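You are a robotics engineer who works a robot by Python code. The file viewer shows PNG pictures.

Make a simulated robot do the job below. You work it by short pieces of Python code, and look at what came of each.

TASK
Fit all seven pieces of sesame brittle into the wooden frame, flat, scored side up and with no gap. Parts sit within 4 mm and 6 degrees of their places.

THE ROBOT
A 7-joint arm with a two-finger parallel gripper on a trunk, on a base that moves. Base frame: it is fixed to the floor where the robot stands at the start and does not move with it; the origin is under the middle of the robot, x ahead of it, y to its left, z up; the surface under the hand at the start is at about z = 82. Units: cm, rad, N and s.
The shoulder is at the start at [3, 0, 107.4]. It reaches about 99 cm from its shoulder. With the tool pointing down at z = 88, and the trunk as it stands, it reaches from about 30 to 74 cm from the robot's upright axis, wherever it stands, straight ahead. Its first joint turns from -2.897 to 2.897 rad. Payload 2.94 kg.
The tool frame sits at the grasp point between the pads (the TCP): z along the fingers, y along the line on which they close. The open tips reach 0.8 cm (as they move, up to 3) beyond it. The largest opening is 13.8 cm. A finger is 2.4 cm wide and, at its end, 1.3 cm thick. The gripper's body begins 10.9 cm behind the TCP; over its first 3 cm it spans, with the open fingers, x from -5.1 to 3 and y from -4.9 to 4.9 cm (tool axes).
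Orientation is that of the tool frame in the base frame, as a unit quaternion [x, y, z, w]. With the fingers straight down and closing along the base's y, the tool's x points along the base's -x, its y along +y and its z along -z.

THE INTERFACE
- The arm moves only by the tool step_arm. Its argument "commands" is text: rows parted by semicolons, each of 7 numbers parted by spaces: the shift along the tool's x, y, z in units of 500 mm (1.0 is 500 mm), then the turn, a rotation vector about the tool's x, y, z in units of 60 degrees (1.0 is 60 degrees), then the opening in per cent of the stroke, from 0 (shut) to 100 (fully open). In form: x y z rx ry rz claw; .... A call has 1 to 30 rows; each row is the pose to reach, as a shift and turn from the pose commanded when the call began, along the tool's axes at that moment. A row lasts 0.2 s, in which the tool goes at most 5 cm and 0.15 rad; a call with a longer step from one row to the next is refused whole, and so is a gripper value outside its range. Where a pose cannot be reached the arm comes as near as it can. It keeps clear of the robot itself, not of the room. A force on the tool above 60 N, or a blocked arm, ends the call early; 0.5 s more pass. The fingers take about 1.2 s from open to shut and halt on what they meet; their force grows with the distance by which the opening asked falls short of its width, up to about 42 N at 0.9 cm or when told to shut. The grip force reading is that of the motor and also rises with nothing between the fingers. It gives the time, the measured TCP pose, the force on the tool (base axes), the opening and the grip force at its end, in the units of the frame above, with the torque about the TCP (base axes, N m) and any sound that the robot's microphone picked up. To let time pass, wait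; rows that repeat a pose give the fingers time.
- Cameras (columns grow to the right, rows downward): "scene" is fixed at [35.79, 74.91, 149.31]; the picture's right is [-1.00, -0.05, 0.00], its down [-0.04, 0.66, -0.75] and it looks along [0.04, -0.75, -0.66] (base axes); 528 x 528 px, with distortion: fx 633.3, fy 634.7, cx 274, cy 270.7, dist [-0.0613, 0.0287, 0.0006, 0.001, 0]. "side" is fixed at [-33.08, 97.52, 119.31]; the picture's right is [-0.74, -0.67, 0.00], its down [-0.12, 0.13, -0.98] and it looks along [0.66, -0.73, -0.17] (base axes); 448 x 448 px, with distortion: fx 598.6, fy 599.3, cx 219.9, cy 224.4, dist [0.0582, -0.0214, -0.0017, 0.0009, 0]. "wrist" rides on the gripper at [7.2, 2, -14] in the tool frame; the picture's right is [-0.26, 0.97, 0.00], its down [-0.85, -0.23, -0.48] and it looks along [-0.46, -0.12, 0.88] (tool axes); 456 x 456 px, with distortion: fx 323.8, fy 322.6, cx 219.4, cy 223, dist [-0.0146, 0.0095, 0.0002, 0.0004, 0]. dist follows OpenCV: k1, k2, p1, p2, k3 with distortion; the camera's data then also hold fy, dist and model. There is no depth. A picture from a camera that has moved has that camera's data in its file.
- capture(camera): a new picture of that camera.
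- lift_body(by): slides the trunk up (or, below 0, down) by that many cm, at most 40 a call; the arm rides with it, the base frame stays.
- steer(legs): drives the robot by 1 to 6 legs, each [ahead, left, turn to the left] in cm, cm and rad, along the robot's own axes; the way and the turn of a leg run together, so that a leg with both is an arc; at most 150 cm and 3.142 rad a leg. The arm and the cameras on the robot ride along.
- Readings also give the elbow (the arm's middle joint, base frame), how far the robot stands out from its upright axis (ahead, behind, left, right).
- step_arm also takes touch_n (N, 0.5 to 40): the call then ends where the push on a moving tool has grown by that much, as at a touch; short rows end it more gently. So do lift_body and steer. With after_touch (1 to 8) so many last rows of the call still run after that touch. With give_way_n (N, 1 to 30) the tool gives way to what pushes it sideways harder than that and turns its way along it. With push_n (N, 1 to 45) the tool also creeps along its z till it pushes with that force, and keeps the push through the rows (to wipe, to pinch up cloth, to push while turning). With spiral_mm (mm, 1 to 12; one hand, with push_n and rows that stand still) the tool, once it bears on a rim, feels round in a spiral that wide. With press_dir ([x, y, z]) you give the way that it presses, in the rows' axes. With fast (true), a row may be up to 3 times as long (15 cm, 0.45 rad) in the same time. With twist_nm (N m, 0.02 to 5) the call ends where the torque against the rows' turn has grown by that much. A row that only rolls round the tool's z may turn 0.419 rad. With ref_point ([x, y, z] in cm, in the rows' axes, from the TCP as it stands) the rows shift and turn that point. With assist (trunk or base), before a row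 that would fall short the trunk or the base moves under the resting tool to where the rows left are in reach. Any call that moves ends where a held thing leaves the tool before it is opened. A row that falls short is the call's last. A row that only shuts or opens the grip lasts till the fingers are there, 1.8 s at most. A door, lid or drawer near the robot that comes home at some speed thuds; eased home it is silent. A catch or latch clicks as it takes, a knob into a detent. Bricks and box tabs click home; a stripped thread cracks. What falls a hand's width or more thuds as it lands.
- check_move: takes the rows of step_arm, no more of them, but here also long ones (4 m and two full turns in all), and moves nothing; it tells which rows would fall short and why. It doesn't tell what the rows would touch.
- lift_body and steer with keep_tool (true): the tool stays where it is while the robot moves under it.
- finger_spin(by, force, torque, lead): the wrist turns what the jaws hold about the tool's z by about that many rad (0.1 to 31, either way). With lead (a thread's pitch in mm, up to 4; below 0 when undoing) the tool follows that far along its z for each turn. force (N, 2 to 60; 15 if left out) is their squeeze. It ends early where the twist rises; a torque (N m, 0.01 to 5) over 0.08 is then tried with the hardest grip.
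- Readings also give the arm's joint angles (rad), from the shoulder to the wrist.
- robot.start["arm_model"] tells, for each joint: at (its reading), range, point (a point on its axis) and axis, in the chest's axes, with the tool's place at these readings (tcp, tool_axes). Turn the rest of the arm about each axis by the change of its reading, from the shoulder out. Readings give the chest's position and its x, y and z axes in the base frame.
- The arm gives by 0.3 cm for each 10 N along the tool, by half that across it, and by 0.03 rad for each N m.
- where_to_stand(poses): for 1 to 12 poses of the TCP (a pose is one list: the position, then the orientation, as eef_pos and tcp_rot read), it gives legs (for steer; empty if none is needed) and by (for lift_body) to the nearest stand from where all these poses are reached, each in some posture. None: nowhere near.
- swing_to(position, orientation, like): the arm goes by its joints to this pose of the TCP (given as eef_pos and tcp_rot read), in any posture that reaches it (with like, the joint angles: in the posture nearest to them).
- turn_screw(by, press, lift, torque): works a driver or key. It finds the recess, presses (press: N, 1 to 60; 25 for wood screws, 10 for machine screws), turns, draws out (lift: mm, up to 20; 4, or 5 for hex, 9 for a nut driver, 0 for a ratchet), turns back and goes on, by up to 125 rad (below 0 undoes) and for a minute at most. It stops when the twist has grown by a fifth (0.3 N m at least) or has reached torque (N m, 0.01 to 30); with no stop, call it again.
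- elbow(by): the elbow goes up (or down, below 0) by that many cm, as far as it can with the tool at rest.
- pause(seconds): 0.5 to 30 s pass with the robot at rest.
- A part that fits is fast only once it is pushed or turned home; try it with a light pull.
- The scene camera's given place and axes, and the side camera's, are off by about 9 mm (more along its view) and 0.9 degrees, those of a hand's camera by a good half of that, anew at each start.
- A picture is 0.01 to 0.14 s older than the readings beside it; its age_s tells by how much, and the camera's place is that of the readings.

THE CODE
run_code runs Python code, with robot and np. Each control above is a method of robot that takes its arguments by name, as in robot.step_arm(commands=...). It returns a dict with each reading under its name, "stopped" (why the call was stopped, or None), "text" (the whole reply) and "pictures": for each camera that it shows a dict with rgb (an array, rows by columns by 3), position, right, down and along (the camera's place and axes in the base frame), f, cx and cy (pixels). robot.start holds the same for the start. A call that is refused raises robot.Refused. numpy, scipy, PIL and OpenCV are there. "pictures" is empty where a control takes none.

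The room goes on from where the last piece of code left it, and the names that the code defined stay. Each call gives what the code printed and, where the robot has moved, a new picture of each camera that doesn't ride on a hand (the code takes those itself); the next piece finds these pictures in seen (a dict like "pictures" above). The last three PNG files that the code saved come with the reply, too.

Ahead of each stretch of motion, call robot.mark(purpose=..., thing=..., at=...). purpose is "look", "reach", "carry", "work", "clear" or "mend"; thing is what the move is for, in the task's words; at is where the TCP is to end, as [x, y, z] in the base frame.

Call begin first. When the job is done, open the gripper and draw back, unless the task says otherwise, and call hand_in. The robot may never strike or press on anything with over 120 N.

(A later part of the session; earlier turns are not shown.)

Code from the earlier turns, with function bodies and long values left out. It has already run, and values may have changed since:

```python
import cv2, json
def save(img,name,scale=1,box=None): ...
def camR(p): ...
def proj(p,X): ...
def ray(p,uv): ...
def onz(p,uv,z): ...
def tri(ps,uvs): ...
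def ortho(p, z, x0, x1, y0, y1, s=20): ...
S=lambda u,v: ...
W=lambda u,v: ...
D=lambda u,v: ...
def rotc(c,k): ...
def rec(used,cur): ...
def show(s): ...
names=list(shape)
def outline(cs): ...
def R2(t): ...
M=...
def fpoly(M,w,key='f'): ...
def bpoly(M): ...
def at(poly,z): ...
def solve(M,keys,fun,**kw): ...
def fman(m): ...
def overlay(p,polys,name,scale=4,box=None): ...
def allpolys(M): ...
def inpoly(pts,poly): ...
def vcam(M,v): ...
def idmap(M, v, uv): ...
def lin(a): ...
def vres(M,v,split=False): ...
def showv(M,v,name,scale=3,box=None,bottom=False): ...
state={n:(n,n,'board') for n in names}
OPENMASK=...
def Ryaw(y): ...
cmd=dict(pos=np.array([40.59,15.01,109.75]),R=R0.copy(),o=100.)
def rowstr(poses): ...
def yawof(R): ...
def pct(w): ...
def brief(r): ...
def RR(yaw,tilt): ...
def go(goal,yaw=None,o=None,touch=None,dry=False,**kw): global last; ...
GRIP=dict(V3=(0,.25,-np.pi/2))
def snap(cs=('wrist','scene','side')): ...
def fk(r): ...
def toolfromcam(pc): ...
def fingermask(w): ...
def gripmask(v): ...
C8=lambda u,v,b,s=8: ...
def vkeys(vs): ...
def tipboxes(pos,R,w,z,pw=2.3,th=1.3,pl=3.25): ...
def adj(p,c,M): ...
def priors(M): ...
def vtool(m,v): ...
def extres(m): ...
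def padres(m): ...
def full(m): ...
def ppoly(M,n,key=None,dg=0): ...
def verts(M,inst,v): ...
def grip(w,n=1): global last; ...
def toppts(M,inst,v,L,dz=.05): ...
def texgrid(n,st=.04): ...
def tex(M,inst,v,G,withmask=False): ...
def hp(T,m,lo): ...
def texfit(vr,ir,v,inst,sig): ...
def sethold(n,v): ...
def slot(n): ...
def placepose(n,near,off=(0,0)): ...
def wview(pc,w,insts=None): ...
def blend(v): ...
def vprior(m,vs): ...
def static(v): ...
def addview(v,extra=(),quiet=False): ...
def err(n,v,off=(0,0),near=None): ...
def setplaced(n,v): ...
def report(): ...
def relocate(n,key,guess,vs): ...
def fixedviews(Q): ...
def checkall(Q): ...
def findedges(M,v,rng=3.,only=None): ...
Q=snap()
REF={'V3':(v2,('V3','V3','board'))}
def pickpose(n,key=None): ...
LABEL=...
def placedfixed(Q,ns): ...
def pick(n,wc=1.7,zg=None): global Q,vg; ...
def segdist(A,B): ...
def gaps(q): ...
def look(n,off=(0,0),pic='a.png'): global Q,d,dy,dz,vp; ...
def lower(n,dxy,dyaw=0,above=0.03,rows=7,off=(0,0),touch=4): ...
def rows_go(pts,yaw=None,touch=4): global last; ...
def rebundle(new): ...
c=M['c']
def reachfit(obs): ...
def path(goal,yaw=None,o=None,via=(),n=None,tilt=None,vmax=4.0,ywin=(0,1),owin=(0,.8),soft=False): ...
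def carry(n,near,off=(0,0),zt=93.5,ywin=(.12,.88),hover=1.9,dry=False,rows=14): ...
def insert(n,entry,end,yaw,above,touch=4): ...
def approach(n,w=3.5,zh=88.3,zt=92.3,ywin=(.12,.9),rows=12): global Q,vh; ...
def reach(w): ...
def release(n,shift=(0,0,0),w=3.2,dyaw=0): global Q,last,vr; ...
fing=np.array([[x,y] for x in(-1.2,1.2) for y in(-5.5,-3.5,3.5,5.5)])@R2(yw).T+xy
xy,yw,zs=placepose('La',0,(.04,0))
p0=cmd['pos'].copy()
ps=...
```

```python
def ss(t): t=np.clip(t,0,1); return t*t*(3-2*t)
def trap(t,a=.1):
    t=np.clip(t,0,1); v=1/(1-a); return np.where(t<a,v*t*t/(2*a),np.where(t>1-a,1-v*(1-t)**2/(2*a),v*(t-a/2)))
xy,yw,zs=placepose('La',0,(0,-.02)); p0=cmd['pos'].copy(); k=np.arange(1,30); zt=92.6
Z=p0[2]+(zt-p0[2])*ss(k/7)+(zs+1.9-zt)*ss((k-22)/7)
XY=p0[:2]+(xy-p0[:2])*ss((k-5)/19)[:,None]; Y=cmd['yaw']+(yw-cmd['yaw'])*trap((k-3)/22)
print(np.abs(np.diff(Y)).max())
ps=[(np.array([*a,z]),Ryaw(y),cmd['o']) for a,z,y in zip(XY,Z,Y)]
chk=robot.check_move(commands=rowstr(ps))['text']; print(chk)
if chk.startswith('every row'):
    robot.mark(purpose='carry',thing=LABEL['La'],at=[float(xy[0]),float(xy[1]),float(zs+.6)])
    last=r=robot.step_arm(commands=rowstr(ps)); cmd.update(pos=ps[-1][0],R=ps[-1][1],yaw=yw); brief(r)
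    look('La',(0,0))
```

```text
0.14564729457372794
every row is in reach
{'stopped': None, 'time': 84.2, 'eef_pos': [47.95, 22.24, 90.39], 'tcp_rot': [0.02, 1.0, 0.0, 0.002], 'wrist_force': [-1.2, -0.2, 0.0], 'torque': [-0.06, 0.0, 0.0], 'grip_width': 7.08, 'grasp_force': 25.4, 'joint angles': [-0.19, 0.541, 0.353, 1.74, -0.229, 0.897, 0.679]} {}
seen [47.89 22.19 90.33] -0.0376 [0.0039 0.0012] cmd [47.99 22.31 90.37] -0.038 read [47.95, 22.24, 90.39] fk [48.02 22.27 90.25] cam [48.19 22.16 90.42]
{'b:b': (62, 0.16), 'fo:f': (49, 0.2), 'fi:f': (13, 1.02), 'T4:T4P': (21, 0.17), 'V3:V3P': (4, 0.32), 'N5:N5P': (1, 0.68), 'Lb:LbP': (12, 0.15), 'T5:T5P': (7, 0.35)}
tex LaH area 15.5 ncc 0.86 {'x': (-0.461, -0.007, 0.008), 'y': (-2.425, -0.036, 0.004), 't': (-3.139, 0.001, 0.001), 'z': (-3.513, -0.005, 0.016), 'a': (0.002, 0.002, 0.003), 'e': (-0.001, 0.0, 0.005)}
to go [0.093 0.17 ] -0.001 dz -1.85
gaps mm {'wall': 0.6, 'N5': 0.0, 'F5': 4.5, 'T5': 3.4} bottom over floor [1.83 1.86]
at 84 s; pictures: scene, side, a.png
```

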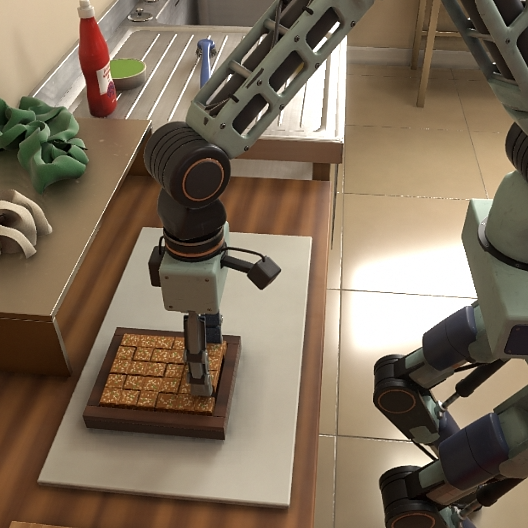

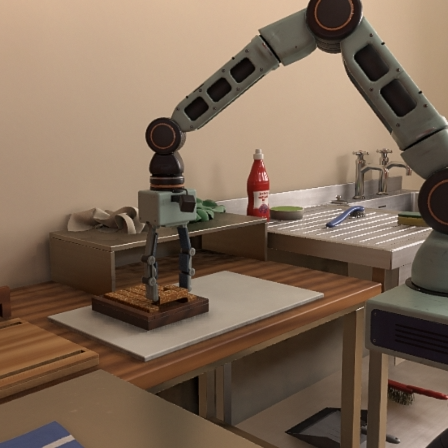

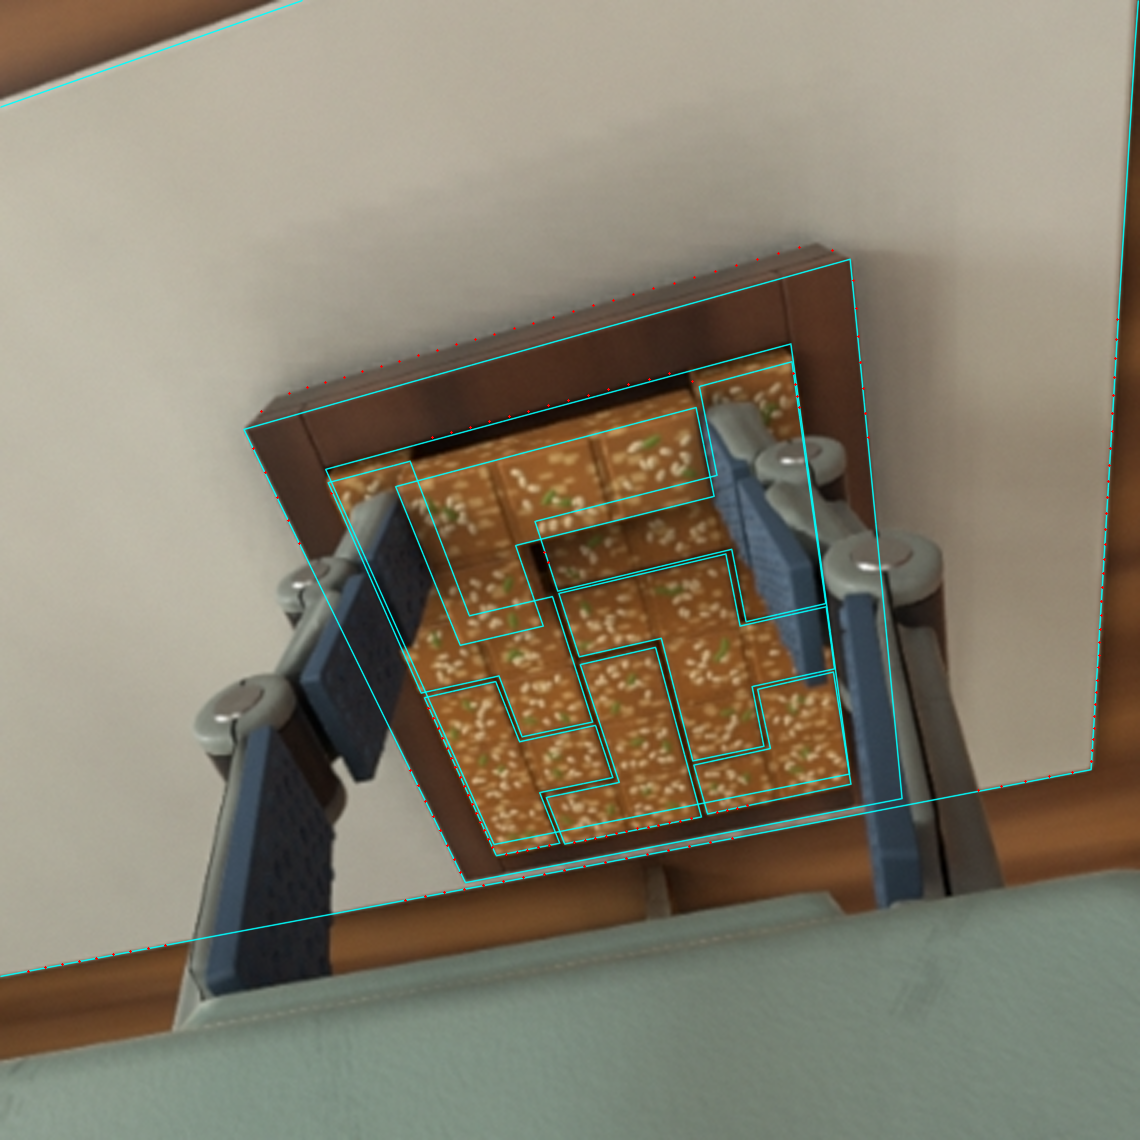

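```python
vm=dict(vp,mask=vp['mask']+[cv2.convexHull(proj(vcam(M,vp),verts(M,state['La'],vp)).astype(np.float32))[:,0]])
for n in ('N5','T5','F5'): texfit(*REF[n],vm,state[n],dict(x=.03,y=.03,t=.004))
report()
zs=placepose('La',cmd['yaw'])[2]
r=rows_go([[47.96,22.39,zs+1.85],[47.96,22.39,zs+1.74],[47.96,22.39,zs+1.58],[47.96,22.39,zs+1.38],[47.97,22.39,zs+1.16],[47.99,22.39,zs+1.0]],cmd['yaw'],touch=3)
look('La',(.05,0))
```

```text
tex N5P area 2.1 ncc 0.99 {'x': (54.656, -0.032, 0.009), 'y': (19.63, -0.033, 0.01), 't': (-0.041, 0.001, 0.003)}
tex T5P area 1.3 ncc 0.97 {'x': (47.594, -0.033, 0.014), 'y': (22.322, -0.019, 0.009), 't': (3.112, 0.004, 0.003)}
tex F5P area 17.1 ncc 0.97 {'x': (57.306, -0.011, 0.005), 'y': (26.799, -0.01, 0.005), 't': (-0.037, 0.0, 0.001)}
   T4 off mm [0.2 0.1] deg 0.09
   V3 off mm [-0.4 -0.2] deg 0.83
   N5 off mm [ 0.  -0.6] deg -0.33
   Lb off mm [ 0.9 -0.3] deg 0.21
   F5 off mm [-0.  -0.2] deg -0.1
   T5 off mm [ 0.5 -0.3] deg 0.35
cmd [47.99 22.39 89.47]
{'stopped': None, 'time': 85.6, 'eef_pos': [47.89, 22.33, 89.38], 'tcp_rot': [0.02, 1.0, 0.0, 0.002], 'wrist_force': [0.0, 0.3, 0.1], 'torque': [0.02, -0.01, -0.04], 'grip_width': 7.08, 'grasp_force': 25.9, 'joint angles': [-0.199, 0.557, 0.347, 1.744, -0.236, 0.88, 0.686]} {}
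seen [47.92 22.39 89.44] -0.0374 [0.004  0.0007] cmd [47.99 22.39 89.47] -0.038 read [47.89, 22.33, 89.38] fk [47.94 22.43 89.32] cam [48.05 22.43 89.43]
{'b:b': (38, 0.21), 'fo:f': (50, 0.16), 'T4:T4P': (21, 0.13), 'V3:V3P': (4, 0.19), 'N5:N5P': (2, 0.09), 'Lb:LbP': (13, 0.2)}
tex LaH area 15.5 ncc 0.86 {'x': (-0.457, 0.004, 0.008), 'y': (-2.422, 0.002, 0.004), 't': (-3.138, 0.0, 0.001), 'z': (-3.515, -0.002, 0.016), 'a': (0.003, 0.002, 0.003), 'e': (-0.003, -0.002, 0.005)}
to go [ 0.113 -0.029] -0.0016 dz -0.96
gaps mm {'wall': 0.9, 'N5': 2.5, 'F5': 2.8, 'T5': 1.2} bottom over floor [0.94 0.98]
at 86 s; pictures: scene, side, a.png
```

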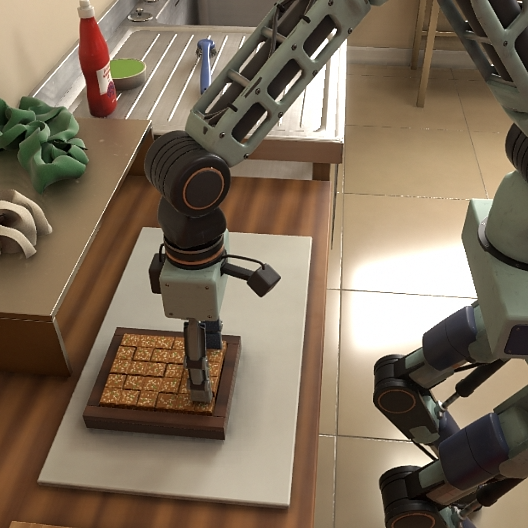

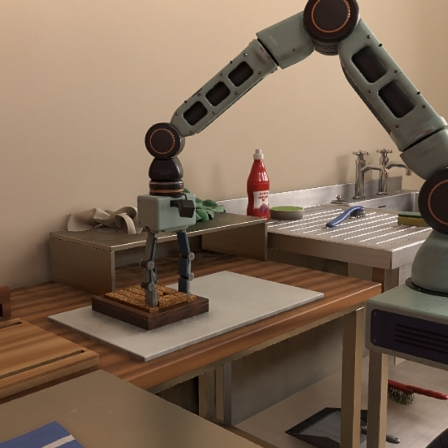

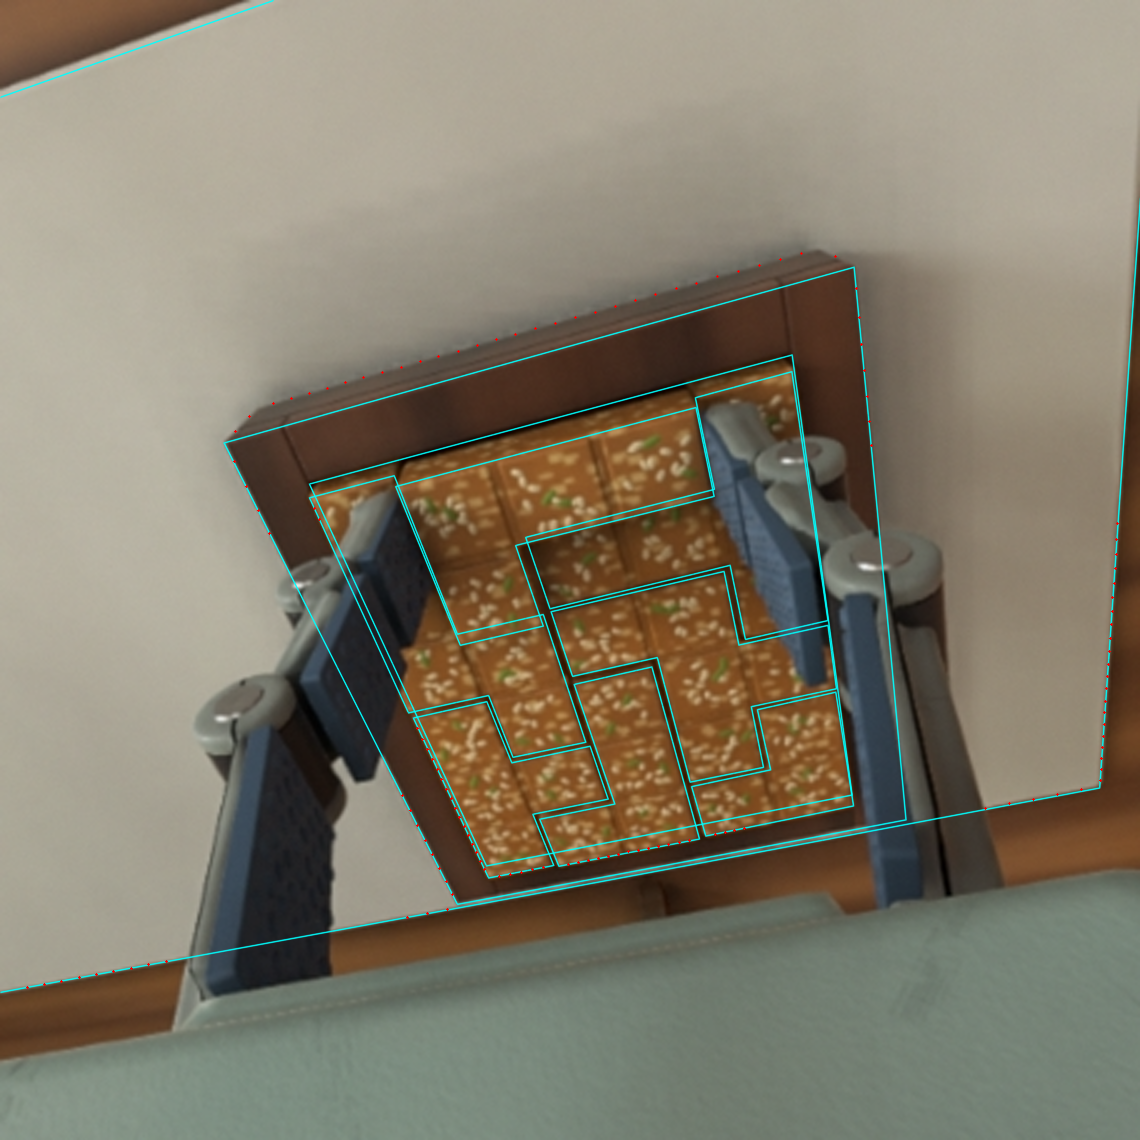

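```python
r=rows_go([[48.04,22.36,zs+.94],[48.05,22.35,zs+.83],[48.05,22.35,zs+.71],[48.05,22.35,zs+.6]],cmd['yaw'],touch=3)
look('La',(.03,0))
save(Q['side']['rgb'],'b.png',8,(70,250,220,350))
```

```text
STOP time: 87.0
eef_pos: [48.02, 22.32, 89.23]
tcp_rot: [0.02, 1.0, 0.0, 0.002]
wrist_force: [1.0, -0.2, -0.1]
torque: [-0.04, -0.01, 0.03]
grip_width: 7.08
grasp_force: 25.2
joint angles: [-0.199, 0.56, 0.346, 1.74, -0.237, 0.878, 0.686]
elbow: [24.19, 5.54, 136.33]
joints allow a turn about the tool's z of: [3.316, -4.363]
trunk travel left (down, up): [-29.4, 15.9]
robot x, y, heading: [0.32, -0.47, -0.005]
stands out: [53.2, 28.3, 28.3, 28.3]
chest position: [0.09, 0.03, 107.35]
chest axes: [[1.0, 0.0, 0.0], [0.0, 1.0, 0.0], [0.0, 0.0, 1.0]]
stopped in row 4: the force on the tool changed by as much as was asked; the commanded pose now lies on the row's line, as far along as the tool got
cmd [48.08 22.39 89.25]
{'stopped': "stopped in row 4: the force on the tool changed by as much as was asked; the commanded pose now lies on the row's line, as far along as the tool got", 'time': 87.0, 'eef_pos': [48.02, 22.32, 89.23], 'tcp_rot': [0.02, 1.0, 0.0, 0.002], 'wrist_force': [1.0, -0.2, -0.1], 'torque': [-0.04, -0.01, 0.03], 'grip_width': 7.08, 'grasp_force': 25.2, 'joint angles': [-0.199, 0.56, 0.346, 1.74, -0.237, 0.878, 0.686]} {}
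seen [48.03 22.3  89.32] -0.0371 [ 0.0038 -0.0005] cmd [48.08 22.39 89.25] -0.038 read [48.02, 22.32, 89.23] fk [48.14 22.46 89.27] cam [48.14 22.29 89.33]
{'b:b': (33, 0.25), 'fo:f': (53, 0.16), 'fi:f': (14, 1.1), 'T4:T4P': (21, 0.13), 'V3:V3P': (3, 0.24), 'N5:N5P': (3, 0.03), 'Lb:LbP': (13, 0.18)}
tex LaH area 15.5 ncc 0.86 {'x': (-0.457, -0.001, 0.008), 'y': (-2.423, -0.001, 0.004), 't': (-3.138, 0.0, 0.001), 'z': (-3.515, 0.0, 0.016), 'a': (0.005, 0.001, 0.003), 'e': (-0.003, -0.0, 0.005)}
to go [-0.014  0.068] -0.0023 dz -0.85
gaps mm {'wall': 1.9, 'N5': 1.4, 'F5': 2.6, 'T5': 1.9} bottom over floor [0.82 0.87]
at 87 s; pictures: scene, side, a.png, b.png
```

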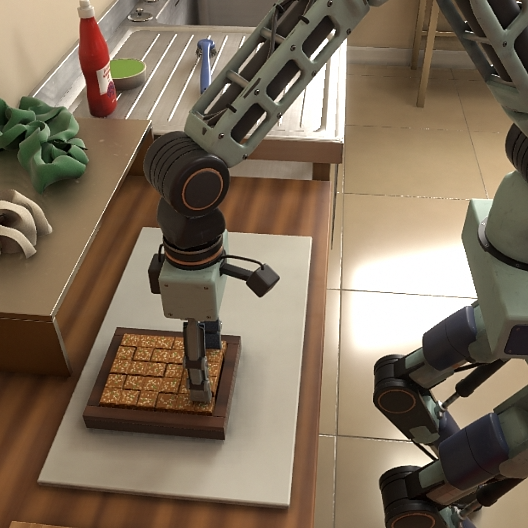

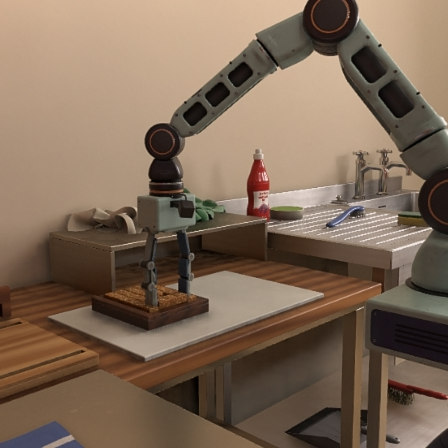

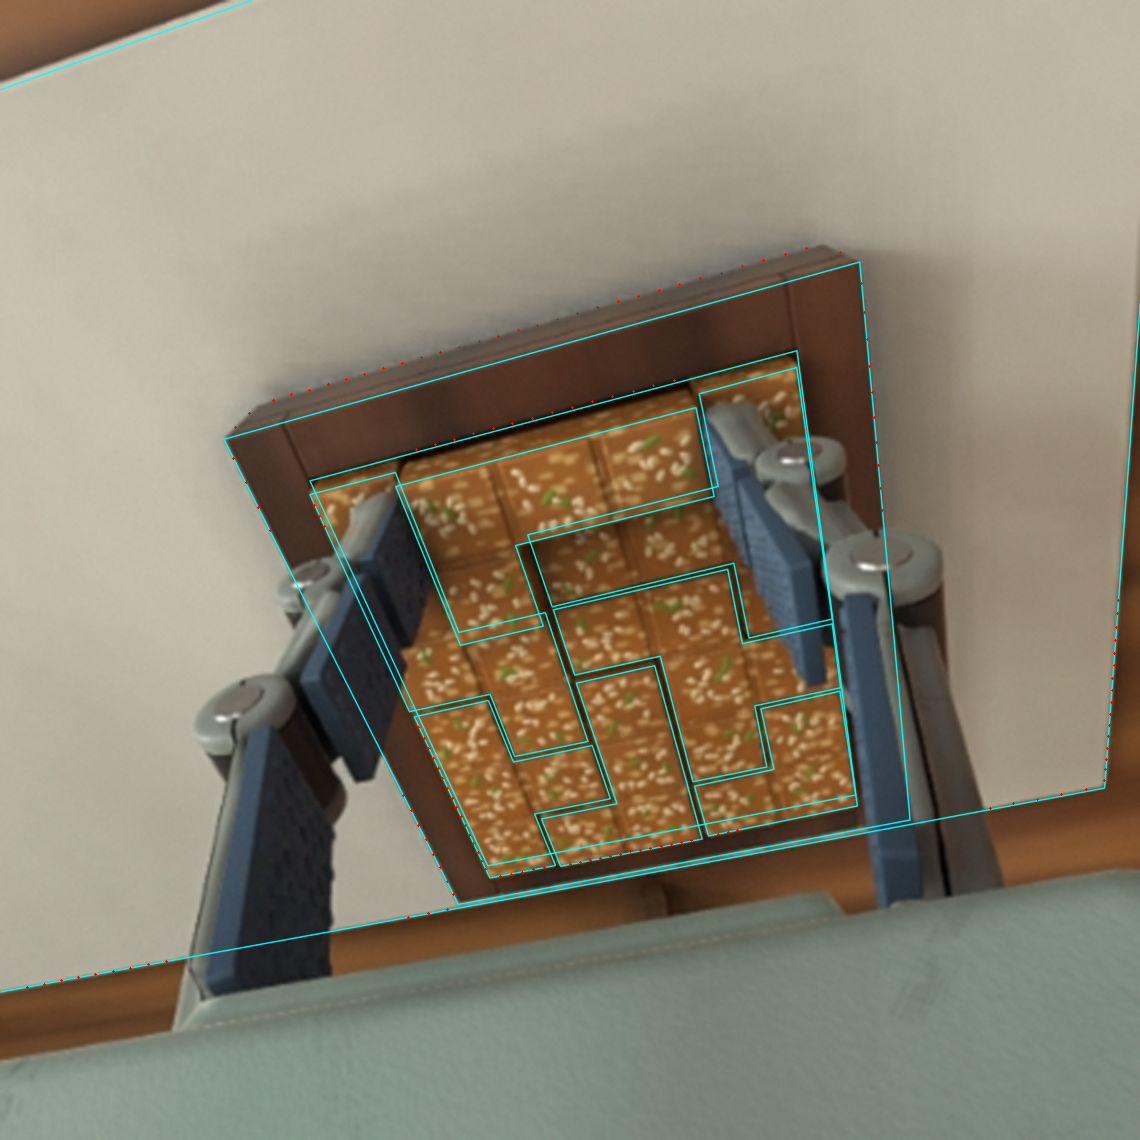

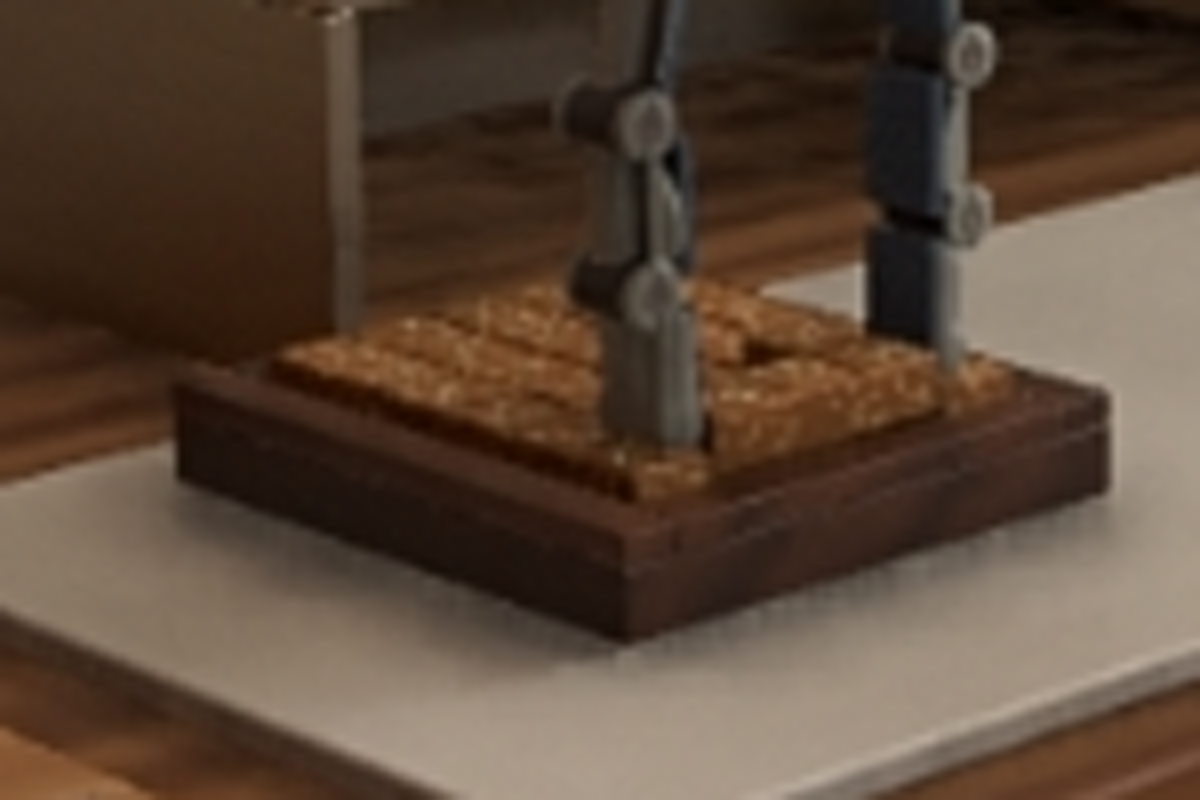

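```python
cmd['pos']=np.array([48.05,22.35,89.3])
release('La',w=7.7)
save(Q['side']['rgb'],'a.png',8,(70,250,220,350)); save(Q['wrist']['rgb'],'c.png',4,(80,90,380,380))
```

```text
{'stopped': None, 'time': 87.6, 'eef_pos': [48.02, 22.32, 89.22], 'tcp_rot': [0.019, 1.0, 0.0, 0.002], 'wrist_force': [-0.4, -0.9, 0.0], 'torque': [0.02, -0.03, -0.04], 'grip_width': 7.71, 'grasp_force': 0.1, 'joint angles': [-0.199, 0.56, 0.344, 1.74, -0.237, 0.88, 0.686]} {'mean force': [-0.06, -0.32, 0.01]}
seen [48.01 22.3  89.32] -0.0371 [ 0.0042 -0.0008] cmd [48.05 22.35 89.3 ] -0.038 read [48.02, 22.32, 89.22] fk [48.14 22.33 89.27] cam [48.13 22.29 89.33]
{'b:b': (32, 0.22), 'fo:f': (50, 0.14), 'T4:T4P': (21, 0.11), 'V3:V3P': (5, 0.15), 'N5:N5P': (3, 0.16), 'Lb:LbP': (13, 0.2)}
tex LaP area 16.3 ncc 0.87 {'x': (47.497, np.float64(0.004), 0.004), 'y': (19.93, np.float64(0.038), 0.003), 't': (-3.172, np.float64(0.003), 0.001)}
seen [48.01 22.3  89.32] -0.0371 [ 0.0042 -0.0008] cmd [48.05 22.35 89.3 ] -0.038 read [48.02, 22.32, 89.22] fk [48.14 22.33 89.27] cam [48.13 22.29 89.33]
{'b:b': (32, 0.22), 'fo:f': (50, 0.14), 'T4:T4P': (21, 0.11), 'V3:V3P': (5, 0.15), 'N5:N5P': (3, 0.16), 'Lb:LbP': (13, 0.2)}
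tex LaP area 16.3 ncc 0.87 {'x': (47.497, 0.0, 0.004), 'y': (19.93, 0.0, 0.003), 't': (-3.172, 0.0, 0.001)}
   T4 off mm [0.2 0.1] deg 0.09
   V3 off mm [-0.4 -0.2] deg 0.83
   La off mm [ 0.5 -0.3] deg 0.32
   N5 off mm [ 0.  -0.6] deg -0.33
   Lb off mm [ 0.9 -0.3] deg 0.21
   F5 off mm [-0.  -0.2] deg -0.1
   T5 off mm [ 0.5 -0.3] deg 0.35
gaps {'wall': 1.6, 'N5': 1.3, 'F5': 2.2, 'T5': 1.7}
{'f': ([0.02, -0.08, -0.0], 53, 0.8)}
at 88 s; pictures: scene, side, b.png, a.png, c.png
```

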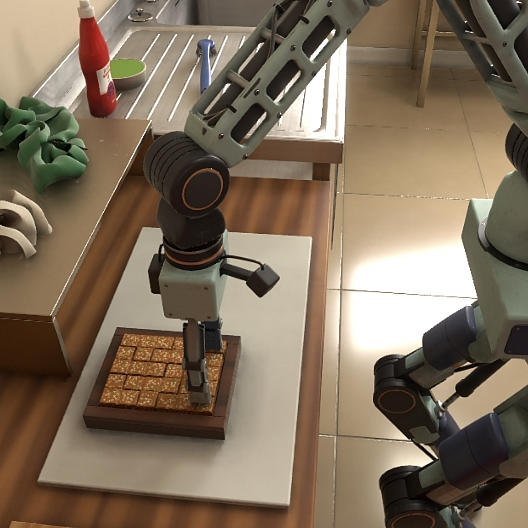

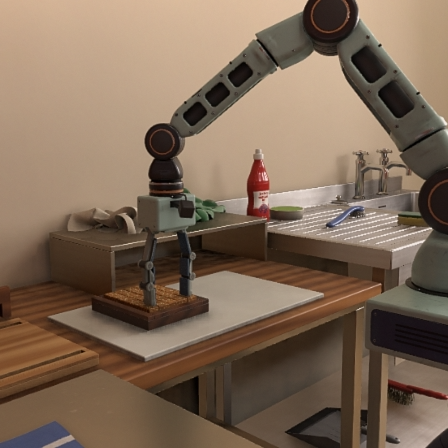

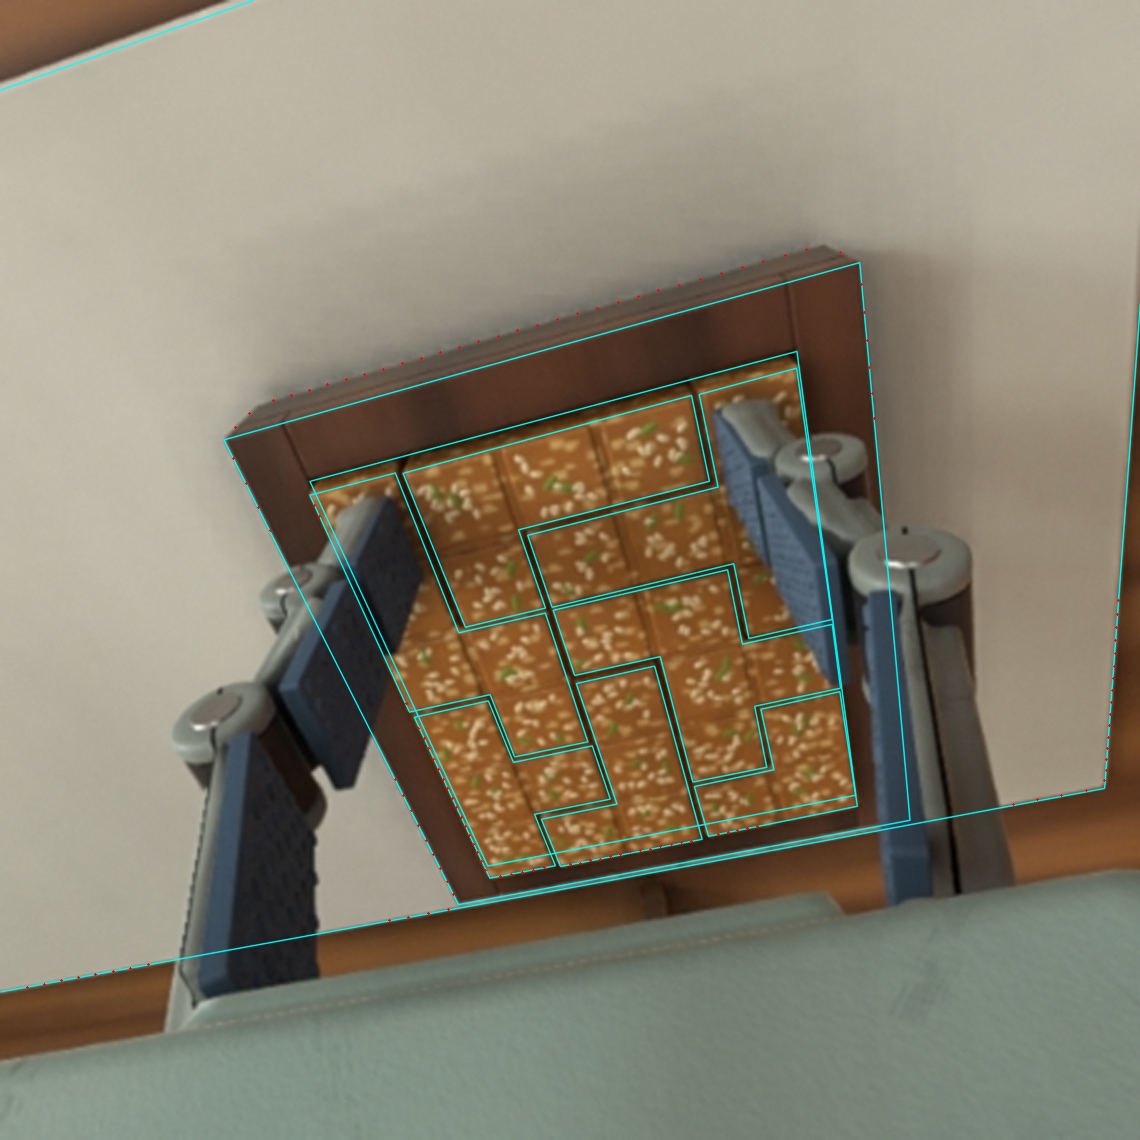

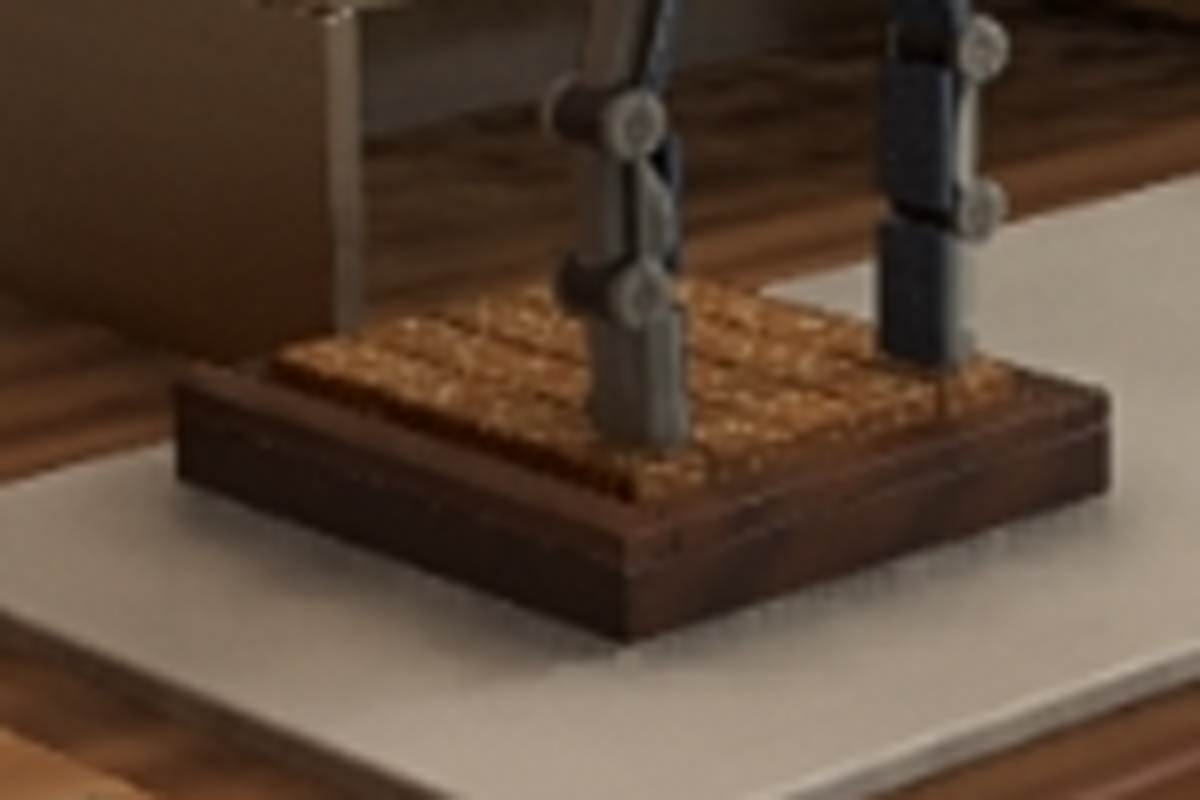

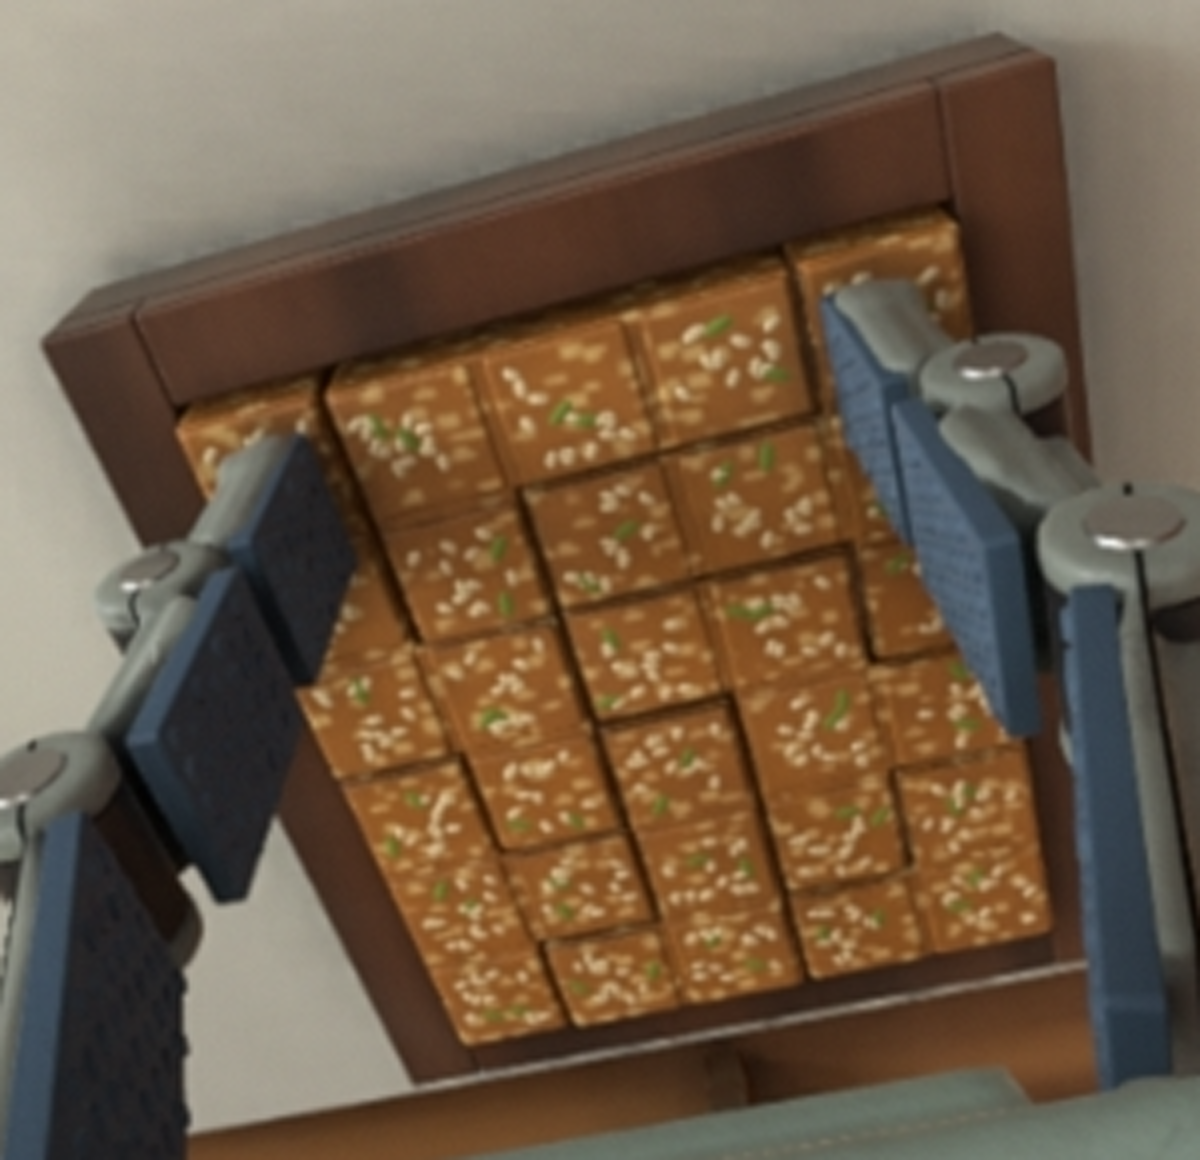

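```python
robot.mark(purpose='clear',thing='wooden frame with the sesame brittle',at=[48.,21.,104.])
r=go([48,21,104],cmd['yaw'],100.,via=[[48.05,22.35,95]],n=8,owin=(.2,.95))
Q=snap(); vf=wview(Q['wrist'],13.8); vf['mask']+=OPENMASK; addview(vf)
for n in names: texfit(*REF[n],vf,state[n],dict(x=.2,y=.2,t=.03))
report(); checkall(Q)
save(Q['side']['rgb'],'a.png',8,(70,250,220,350)); save(ortho(vcam(M,vf),86.35,43,64,12,32,50),'b.png'); save(Q['scene']['rgb'],'c.png',6,(70,315,255,450))
```

```text
cmd [ 48.  21. 104.] -0.038 8 rows
{'stopped': None, 'time': 89.5, 'eef_pos': [47.86, 21.03, 104.08], 'tcp_rot': [0.02, 1.0, 0.003, 0.002], 'wrist_force': [0.8, -0.4, 1.0], 'torque': [-0.03, 0.03, 0.01], 'grip_width': 13.82, 'grasp_force': 0.0, 'joint angles': [-0.147, 0.365, 0.375, 1.58, -0.136, 1.218, 0.585]} {}
seen [ 47.98  21.   103.95] -0.0368 [0.0035 0.0053] cmd [ 48.  21. 104.] -0.038 read [47.86, 21.03, 104.08] fk [ 47.98  21.05 103.9 ] cam [ 48.06  21.01 104.18]
{'b:b': (76, 0.31), 'fo:f': (65, 0.44), 'T4:T4P': (15, 0.14), 'V3:V3P': (14, 0.25), 'N5:N5P': (15, 0.08), 'Lb:LbP': (8, 0.07), 'F5:F5P': (3, 0.17), 'T5:T5P': (8, 0.12)}
tex T4P area 12.8 ncc 0.92 {'x': (59.484, 0.014, 0.006), 'y': (19.569, 0.026, 0.008), 't': (-0.032, 0.002, 0.002)}
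tex V3P area 9.4 ncc 0.82 {'x': (57.262, 0.003, 0.005), 'y': (26.775, -0.013, 0.006), 't': (1.553, 0.004, 0.003)}
tex LaP area 16.3 ncc 0.83 {'x': (47.575, 0.078, 0.004), 'y': (19.938, 0.007, 0.003), 't': (-3.172, -0.0, 0.001)}
tex N5P area 12.8 ncc 0.94 {'x': (54.711, 0.055, 0.005), 'y': (19.645, 0.016, 0.009), 't': (-0.041, -0.0, 0.002)}
tex LbP area 14.5 ncc 0.86 {'x': (59.553, 0.008, 0.006), 'y': (19.539, 0.034, 0.005), 't': (-1.6, 0.003, 0.002)}
tex F5P area 17.7 ncc 0.92 {'x': (57.336, 0.03, 0.006), 'y': (26.795, -0.004, 0.006), 't': (-0.037, 0.001, 0.002)}
tex T5P area 20.9 ncc 0.84 {'x': (47.637, 0.043, 0.005), 'y': (22.315, -0.007, 0.004), 't': (3.111, -0.002, 0.001)}
   T4 off mm [0.4 0.3] deg 0.21
   V3 off mm [-0.3 -0.2] deg 1.05
   La off mm [ 1.2 -0.2] deg 0.31
   N5 off mm [ 0.6 -0.4] deg -0.33
   Lb off mm [ 0.9 -0. ] deg 0.36
   F5 off mm [ 0.3 -0.3] deg -0.06
   T5 off mm [ 0.9 -0.3] deg 0.26
{'f': ([0.02, -0.07, -0.0], 57, 0.8)}
at 90 s; pictures: scene, side, a.png, b.png, c.png
```

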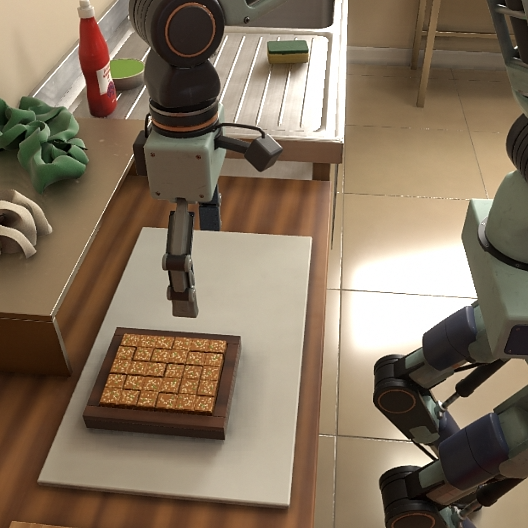

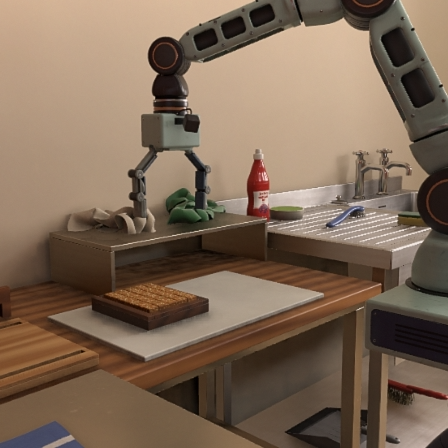

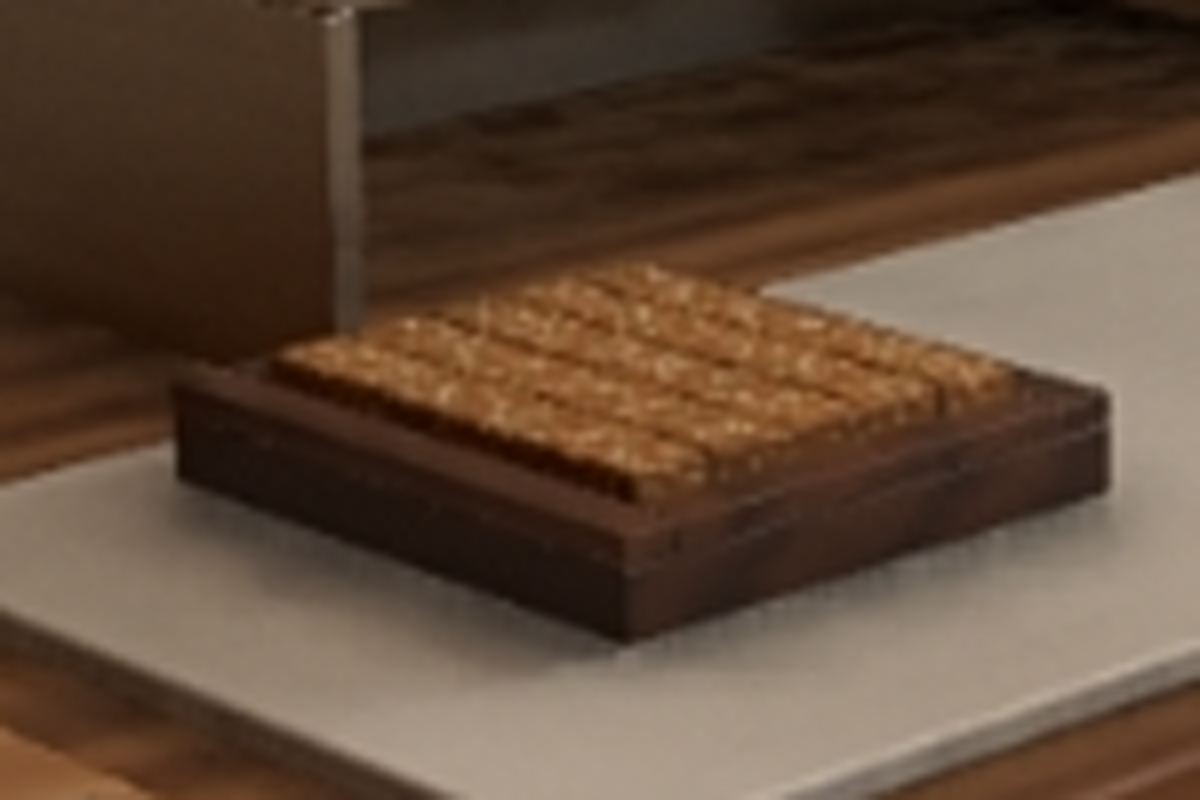

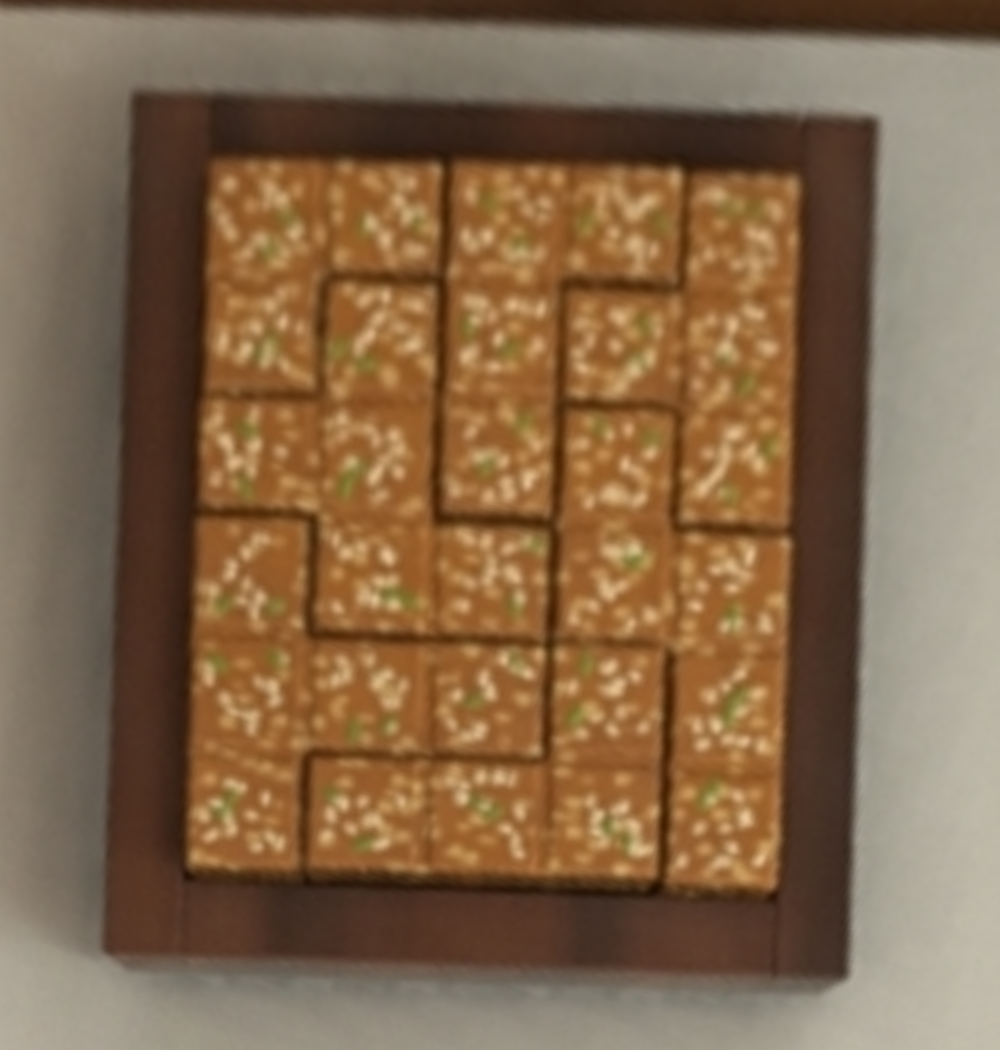

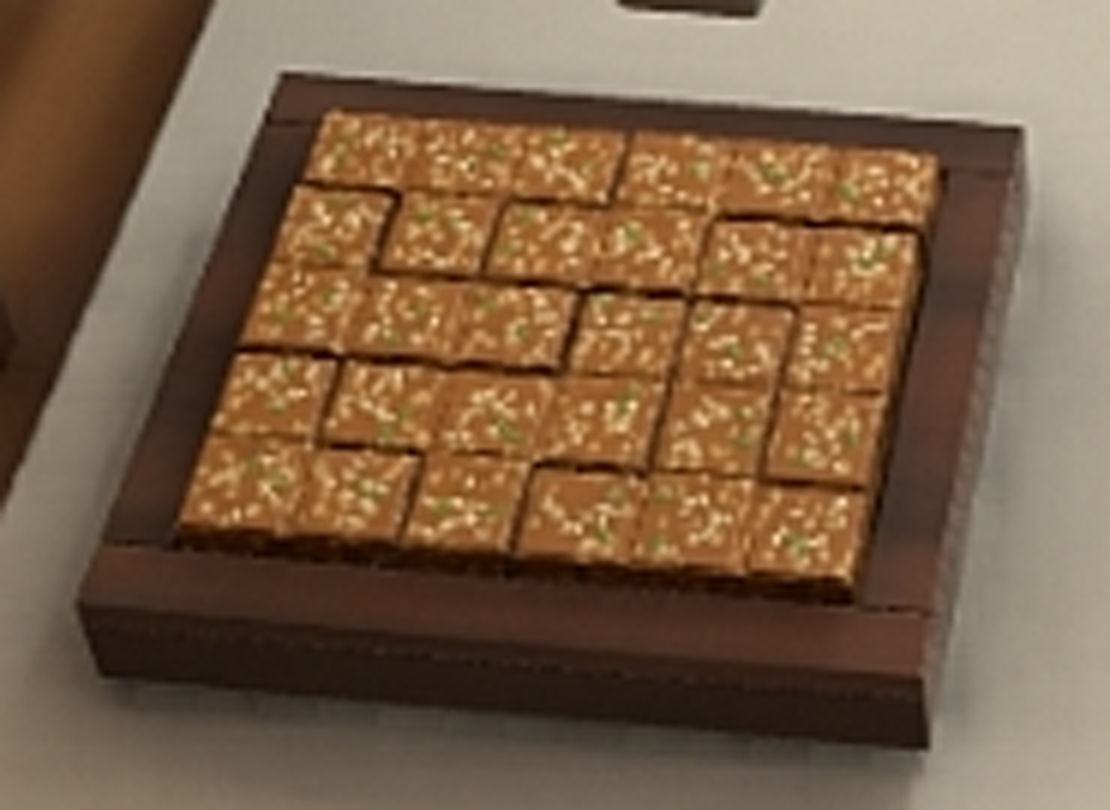

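Request:
hand_in()

```text
Handed in.
```

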